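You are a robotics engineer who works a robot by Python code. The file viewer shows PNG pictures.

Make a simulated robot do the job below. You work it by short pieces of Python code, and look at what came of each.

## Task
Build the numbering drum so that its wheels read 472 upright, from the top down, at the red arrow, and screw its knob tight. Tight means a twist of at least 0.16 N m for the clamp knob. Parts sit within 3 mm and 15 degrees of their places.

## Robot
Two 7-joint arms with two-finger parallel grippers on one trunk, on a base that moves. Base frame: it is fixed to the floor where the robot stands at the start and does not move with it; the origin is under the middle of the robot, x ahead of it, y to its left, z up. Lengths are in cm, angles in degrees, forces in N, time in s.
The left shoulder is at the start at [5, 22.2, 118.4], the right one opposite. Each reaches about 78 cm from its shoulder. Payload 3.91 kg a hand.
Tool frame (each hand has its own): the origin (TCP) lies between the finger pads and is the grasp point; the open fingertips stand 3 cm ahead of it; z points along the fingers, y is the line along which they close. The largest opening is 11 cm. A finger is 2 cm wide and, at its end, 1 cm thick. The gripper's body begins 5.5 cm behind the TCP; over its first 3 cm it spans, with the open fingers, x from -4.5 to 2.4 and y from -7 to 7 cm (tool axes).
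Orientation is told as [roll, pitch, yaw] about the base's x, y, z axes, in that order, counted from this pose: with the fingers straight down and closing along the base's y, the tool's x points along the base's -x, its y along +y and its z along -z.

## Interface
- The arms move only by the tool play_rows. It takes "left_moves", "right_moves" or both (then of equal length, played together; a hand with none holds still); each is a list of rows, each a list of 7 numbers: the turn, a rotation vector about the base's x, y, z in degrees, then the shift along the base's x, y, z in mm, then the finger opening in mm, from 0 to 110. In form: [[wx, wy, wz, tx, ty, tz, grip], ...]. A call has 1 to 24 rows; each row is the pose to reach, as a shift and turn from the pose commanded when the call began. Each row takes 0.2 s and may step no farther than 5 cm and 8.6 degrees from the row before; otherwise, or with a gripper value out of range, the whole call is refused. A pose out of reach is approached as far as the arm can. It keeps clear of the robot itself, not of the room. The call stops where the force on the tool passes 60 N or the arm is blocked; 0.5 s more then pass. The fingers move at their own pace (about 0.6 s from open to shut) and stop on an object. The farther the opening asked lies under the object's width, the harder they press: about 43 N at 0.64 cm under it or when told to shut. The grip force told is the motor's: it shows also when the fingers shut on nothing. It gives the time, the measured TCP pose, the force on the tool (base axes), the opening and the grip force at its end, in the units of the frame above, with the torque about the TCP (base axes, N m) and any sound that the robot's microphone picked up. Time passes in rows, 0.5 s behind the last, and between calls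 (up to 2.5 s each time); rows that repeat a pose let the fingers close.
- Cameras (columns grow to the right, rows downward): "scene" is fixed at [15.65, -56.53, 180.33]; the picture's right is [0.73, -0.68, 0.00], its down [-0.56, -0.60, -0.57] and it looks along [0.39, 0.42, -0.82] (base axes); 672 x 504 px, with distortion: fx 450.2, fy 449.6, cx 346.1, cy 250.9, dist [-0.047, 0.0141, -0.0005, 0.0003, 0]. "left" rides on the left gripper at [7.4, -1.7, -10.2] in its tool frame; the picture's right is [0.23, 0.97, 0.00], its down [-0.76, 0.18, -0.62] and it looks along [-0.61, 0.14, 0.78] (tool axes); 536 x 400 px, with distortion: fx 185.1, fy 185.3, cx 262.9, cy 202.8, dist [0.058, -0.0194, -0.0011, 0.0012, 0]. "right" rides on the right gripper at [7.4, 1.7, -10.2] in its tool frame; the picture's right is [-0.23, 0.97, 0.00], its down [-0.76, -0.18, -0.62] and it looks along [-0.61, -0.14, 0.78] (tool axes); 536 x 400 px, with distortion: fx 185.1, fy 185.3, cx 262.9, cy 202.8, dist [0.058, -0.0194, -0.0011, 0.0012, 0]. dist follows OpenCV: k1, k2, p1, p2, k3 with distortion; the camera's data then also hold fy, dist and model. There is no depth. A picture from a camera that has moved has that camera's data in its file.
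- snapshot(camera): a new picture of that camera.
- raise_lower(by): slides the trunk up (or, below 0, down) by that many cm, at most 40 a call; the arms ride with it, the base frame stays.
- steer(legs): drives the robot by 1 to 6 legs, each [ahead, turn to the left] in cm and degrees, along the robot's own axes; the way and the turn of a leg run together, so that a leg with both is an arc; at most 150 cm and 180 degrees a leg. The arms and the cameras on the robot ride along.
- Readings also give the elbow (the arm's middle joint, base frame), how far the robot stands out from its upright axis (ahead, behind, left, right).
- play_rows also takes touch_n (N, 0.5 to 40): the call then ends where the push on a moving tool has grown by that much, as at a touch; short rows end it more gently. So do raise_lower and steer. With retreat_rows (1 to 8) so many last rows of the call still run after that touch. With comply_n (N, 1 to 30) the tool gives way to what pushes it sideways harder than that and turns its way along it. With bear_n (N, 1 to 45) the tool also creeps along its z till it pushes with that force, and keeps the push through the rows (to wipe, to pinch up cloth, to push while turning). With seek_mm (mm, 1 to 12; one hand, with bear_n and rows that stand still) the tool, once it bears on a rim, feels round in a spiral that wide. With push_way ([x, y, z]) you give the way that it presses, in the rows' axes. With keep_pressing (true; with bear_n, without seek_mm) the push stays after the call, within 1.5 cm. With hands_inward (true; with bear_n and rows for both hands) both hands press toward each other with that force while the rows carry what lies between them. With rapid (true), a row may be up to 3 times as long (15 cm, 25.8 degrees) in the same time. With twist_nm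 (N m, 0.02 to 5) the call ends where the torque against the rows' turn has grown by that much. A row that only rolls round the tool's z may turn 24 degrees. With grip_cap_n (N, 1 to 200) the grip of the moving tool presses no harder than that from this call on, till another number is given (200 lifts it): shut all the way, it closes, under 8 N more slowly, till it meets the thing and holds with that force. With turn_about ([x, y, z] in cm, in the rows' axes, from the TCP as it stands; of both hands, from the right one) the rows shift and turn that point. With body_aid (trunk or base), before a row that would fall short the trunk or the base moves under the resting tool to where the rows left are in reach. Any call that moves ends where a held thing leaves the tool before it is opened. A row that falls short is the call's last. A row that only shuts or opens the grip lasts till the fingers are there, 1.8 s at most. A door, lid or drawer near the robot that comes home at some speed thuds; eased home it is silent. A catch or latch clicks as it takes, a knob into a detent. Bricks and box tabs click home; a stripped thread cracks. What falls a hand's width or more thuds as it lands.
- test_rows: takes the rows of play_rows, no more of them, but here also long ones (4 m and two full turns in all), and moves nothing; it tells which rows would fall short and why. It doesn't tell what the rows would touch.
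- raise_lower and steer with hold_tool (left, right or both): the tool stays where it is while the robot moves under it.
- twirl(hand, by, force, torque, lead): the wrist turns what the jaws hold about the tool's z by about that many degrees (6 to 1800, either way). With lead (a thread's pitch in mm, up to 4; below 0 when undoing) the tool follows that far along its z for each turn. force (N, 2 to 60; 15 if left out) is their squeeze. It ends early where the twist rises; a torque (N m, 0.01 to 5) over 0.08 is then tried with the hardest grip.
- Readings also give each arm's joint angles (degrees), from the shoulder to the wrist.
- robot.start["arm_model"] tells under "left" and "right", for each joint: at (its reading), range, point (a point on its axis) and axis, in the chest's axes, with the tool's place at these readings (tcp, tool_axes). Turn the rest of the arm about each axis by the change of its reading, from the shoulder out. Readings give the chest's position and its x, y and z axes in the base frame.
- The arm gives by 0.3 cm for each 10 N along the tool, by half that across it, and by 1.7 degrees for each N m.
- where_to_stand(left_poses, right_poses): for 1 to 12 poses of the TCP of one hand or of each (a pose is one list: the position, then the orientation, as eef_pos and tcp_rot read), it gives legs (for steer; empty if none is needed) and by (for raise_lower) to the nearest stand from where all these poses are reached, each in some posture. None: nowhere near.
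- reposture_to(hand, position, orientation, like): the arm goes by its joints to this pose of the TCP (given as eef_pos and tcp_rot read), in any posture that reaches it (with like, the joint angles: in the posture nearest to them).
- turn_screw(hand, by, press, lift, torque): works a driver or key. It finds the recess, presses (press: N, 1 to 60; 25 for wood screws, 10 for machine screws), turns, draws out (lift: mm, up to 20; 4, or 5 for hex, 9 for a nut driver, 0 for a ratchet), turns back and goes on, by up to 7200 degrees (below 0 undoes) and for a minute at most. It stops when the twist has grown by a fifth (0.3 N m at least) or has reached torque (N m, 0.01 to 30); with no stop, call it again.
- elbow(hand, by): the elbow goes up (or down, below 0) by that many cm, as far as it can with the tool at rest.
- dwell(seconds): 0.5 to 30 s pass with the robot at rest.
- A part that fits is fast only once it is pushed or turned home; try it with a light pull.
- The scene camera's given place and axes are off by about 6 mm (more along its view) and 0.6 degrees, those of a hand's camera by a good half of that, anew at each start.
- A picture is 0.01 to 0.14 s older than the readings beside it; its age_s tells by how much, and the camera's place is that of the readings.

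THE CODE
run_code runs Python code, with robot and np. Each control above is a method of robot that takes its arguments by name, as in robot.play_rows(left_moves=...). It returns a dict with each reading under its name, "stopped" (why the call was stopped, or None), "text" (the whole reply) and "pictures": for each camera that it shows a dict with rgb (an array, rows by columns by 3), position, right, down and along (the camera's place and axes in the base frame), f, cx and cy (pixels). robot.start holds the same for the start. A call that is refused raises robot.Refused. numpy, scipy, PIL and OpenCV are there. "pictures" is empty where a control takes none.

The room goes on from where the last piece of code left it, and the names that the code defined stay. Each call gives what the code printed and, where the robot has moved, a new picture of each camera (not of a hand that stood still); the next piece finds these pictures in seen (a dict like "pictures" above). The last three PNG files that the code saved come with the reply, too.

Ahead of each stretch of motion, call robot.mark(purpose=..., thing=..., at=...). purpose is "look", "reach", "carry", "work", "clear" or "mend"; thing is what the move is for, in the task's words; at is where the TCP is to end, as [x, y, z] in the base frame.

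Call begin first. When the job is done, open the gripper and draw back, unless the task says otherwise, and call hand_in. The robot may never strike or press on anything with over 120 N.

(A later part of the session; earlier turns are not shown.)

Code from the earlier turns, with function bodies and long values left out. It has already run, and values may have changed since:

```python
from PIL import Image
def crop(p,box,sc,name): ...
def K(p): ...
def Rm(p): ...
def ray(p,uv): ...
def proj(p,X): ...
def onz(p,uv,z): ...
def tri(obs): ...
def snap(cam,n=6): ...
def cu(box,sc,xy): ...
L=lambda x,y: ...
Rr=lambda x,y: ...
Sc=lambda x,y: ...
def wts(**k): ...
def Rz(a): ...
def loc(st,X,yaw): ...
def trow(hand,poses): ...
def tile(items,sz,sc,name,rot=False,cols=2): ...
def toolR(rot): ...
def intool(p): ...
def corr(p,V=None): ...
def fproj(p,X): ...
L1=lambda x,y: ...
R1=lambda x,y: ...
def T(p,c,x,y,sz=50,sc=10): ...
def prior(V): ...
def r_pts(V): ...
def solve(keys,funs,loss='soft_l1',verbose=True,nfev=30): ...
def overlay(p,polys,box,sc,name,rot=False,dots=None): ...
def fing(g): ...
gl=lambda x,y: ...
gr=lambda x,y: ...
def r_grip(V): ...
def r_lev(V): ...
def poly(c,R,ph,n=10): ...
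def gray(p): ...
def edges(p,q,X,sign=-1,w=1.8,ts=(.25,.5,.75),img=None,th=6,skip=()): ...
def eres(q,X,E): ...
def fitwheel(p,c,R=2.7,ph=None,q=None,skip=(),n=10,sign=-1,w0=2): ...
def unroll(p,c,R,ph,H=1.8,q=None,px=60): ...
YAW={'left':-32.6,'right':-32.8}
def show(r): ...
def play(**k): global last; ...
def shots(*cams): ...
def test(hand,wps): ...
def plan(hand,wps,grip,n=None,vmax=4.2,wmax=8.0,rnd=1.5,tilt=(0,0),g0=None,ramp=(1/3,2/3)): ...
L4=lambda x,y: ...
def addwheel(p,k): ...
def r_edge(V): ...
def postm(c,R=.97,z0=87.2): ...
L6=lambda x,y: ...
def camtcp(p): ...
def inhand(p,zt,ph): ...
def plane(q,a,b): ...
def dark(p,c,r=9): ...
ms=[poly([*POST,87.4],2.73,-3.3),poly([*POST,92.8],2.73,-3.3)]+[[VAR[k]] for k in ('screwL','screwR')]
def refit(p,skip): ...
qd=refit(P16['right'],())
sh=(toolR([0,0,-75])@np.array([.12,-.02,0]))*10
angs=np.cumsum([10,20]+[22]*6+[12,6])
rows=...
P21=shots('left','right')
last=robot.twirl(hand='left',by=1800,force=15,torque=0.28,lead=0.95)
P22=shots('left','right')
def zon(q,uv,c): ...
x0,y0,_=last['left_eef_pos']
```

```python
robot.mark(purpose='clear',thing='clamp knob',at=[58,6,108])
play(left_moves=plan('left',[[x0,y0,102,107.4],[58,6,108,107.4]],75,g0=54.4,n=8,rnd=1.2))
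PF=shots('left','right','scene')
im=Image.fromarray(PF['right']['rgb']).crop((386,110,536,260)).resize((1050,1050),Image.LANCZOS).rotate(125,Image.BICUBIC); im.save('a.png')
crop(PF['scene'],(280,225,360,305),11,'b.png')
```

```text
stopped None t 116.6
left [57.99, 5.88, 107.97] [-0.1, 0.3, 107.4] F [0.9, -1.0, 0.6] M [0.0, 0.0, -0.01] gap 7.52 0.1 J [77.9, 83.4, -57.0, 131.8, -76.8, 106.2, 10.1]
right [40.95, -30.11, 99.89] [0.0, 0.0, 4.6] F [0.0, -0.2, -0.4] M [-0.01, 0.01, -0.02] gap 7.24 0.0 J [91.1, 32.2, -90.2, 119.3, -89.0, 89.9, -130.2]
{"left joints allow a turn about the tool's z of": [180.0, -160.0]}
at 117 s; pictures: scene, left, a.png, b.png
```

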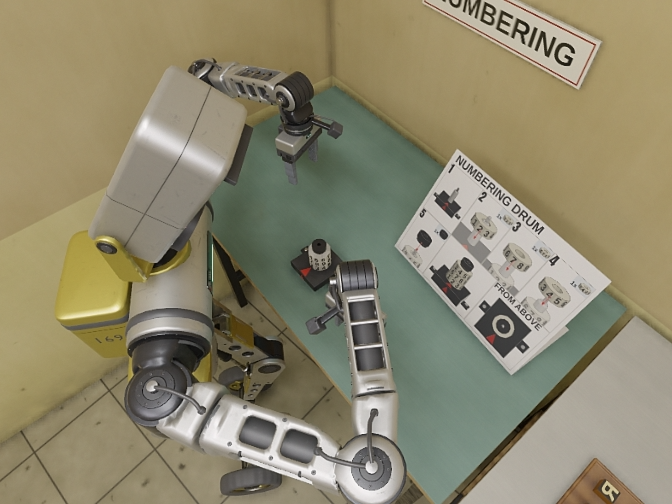

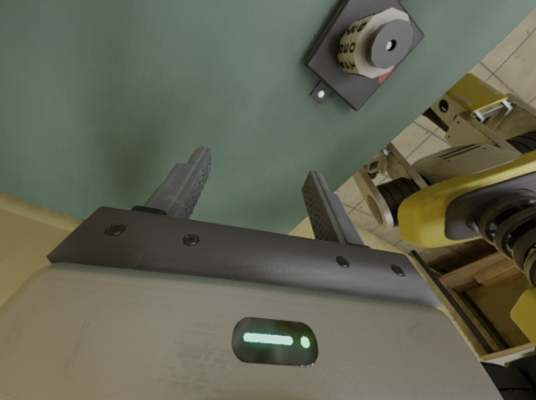

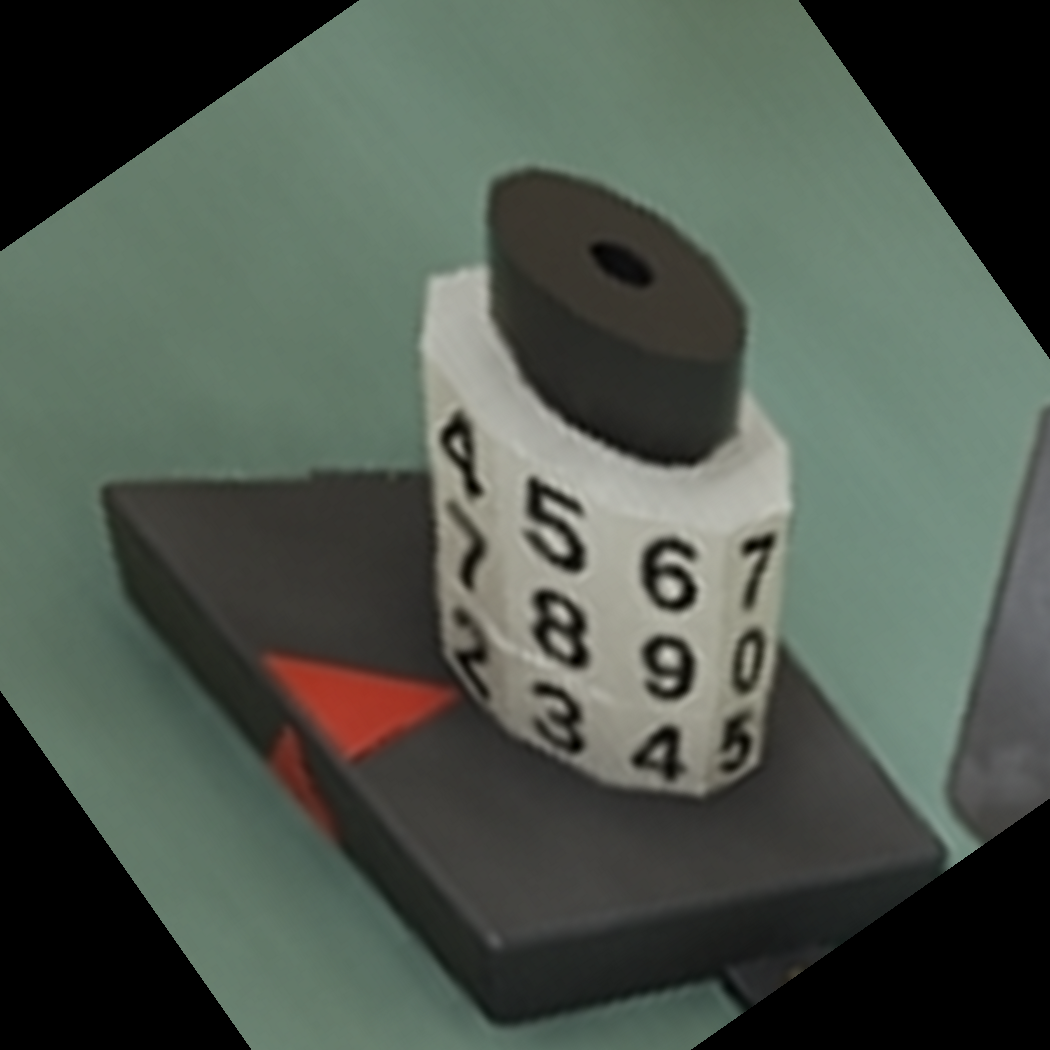

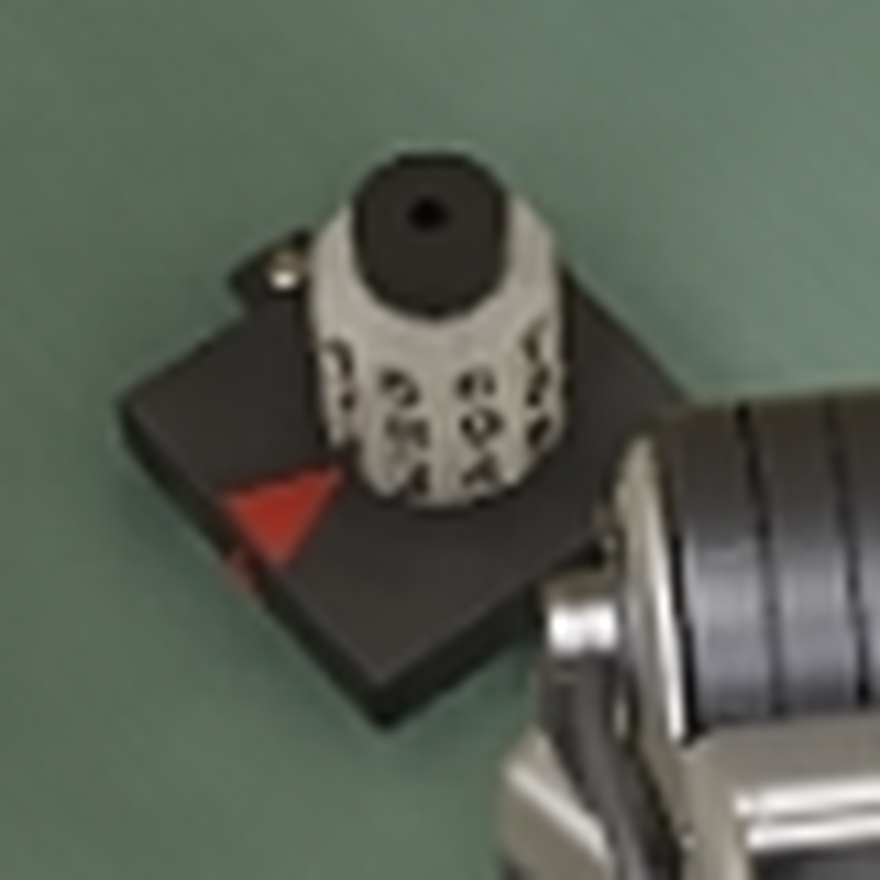

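Request:
hand_in()

```text
Handed in.
```

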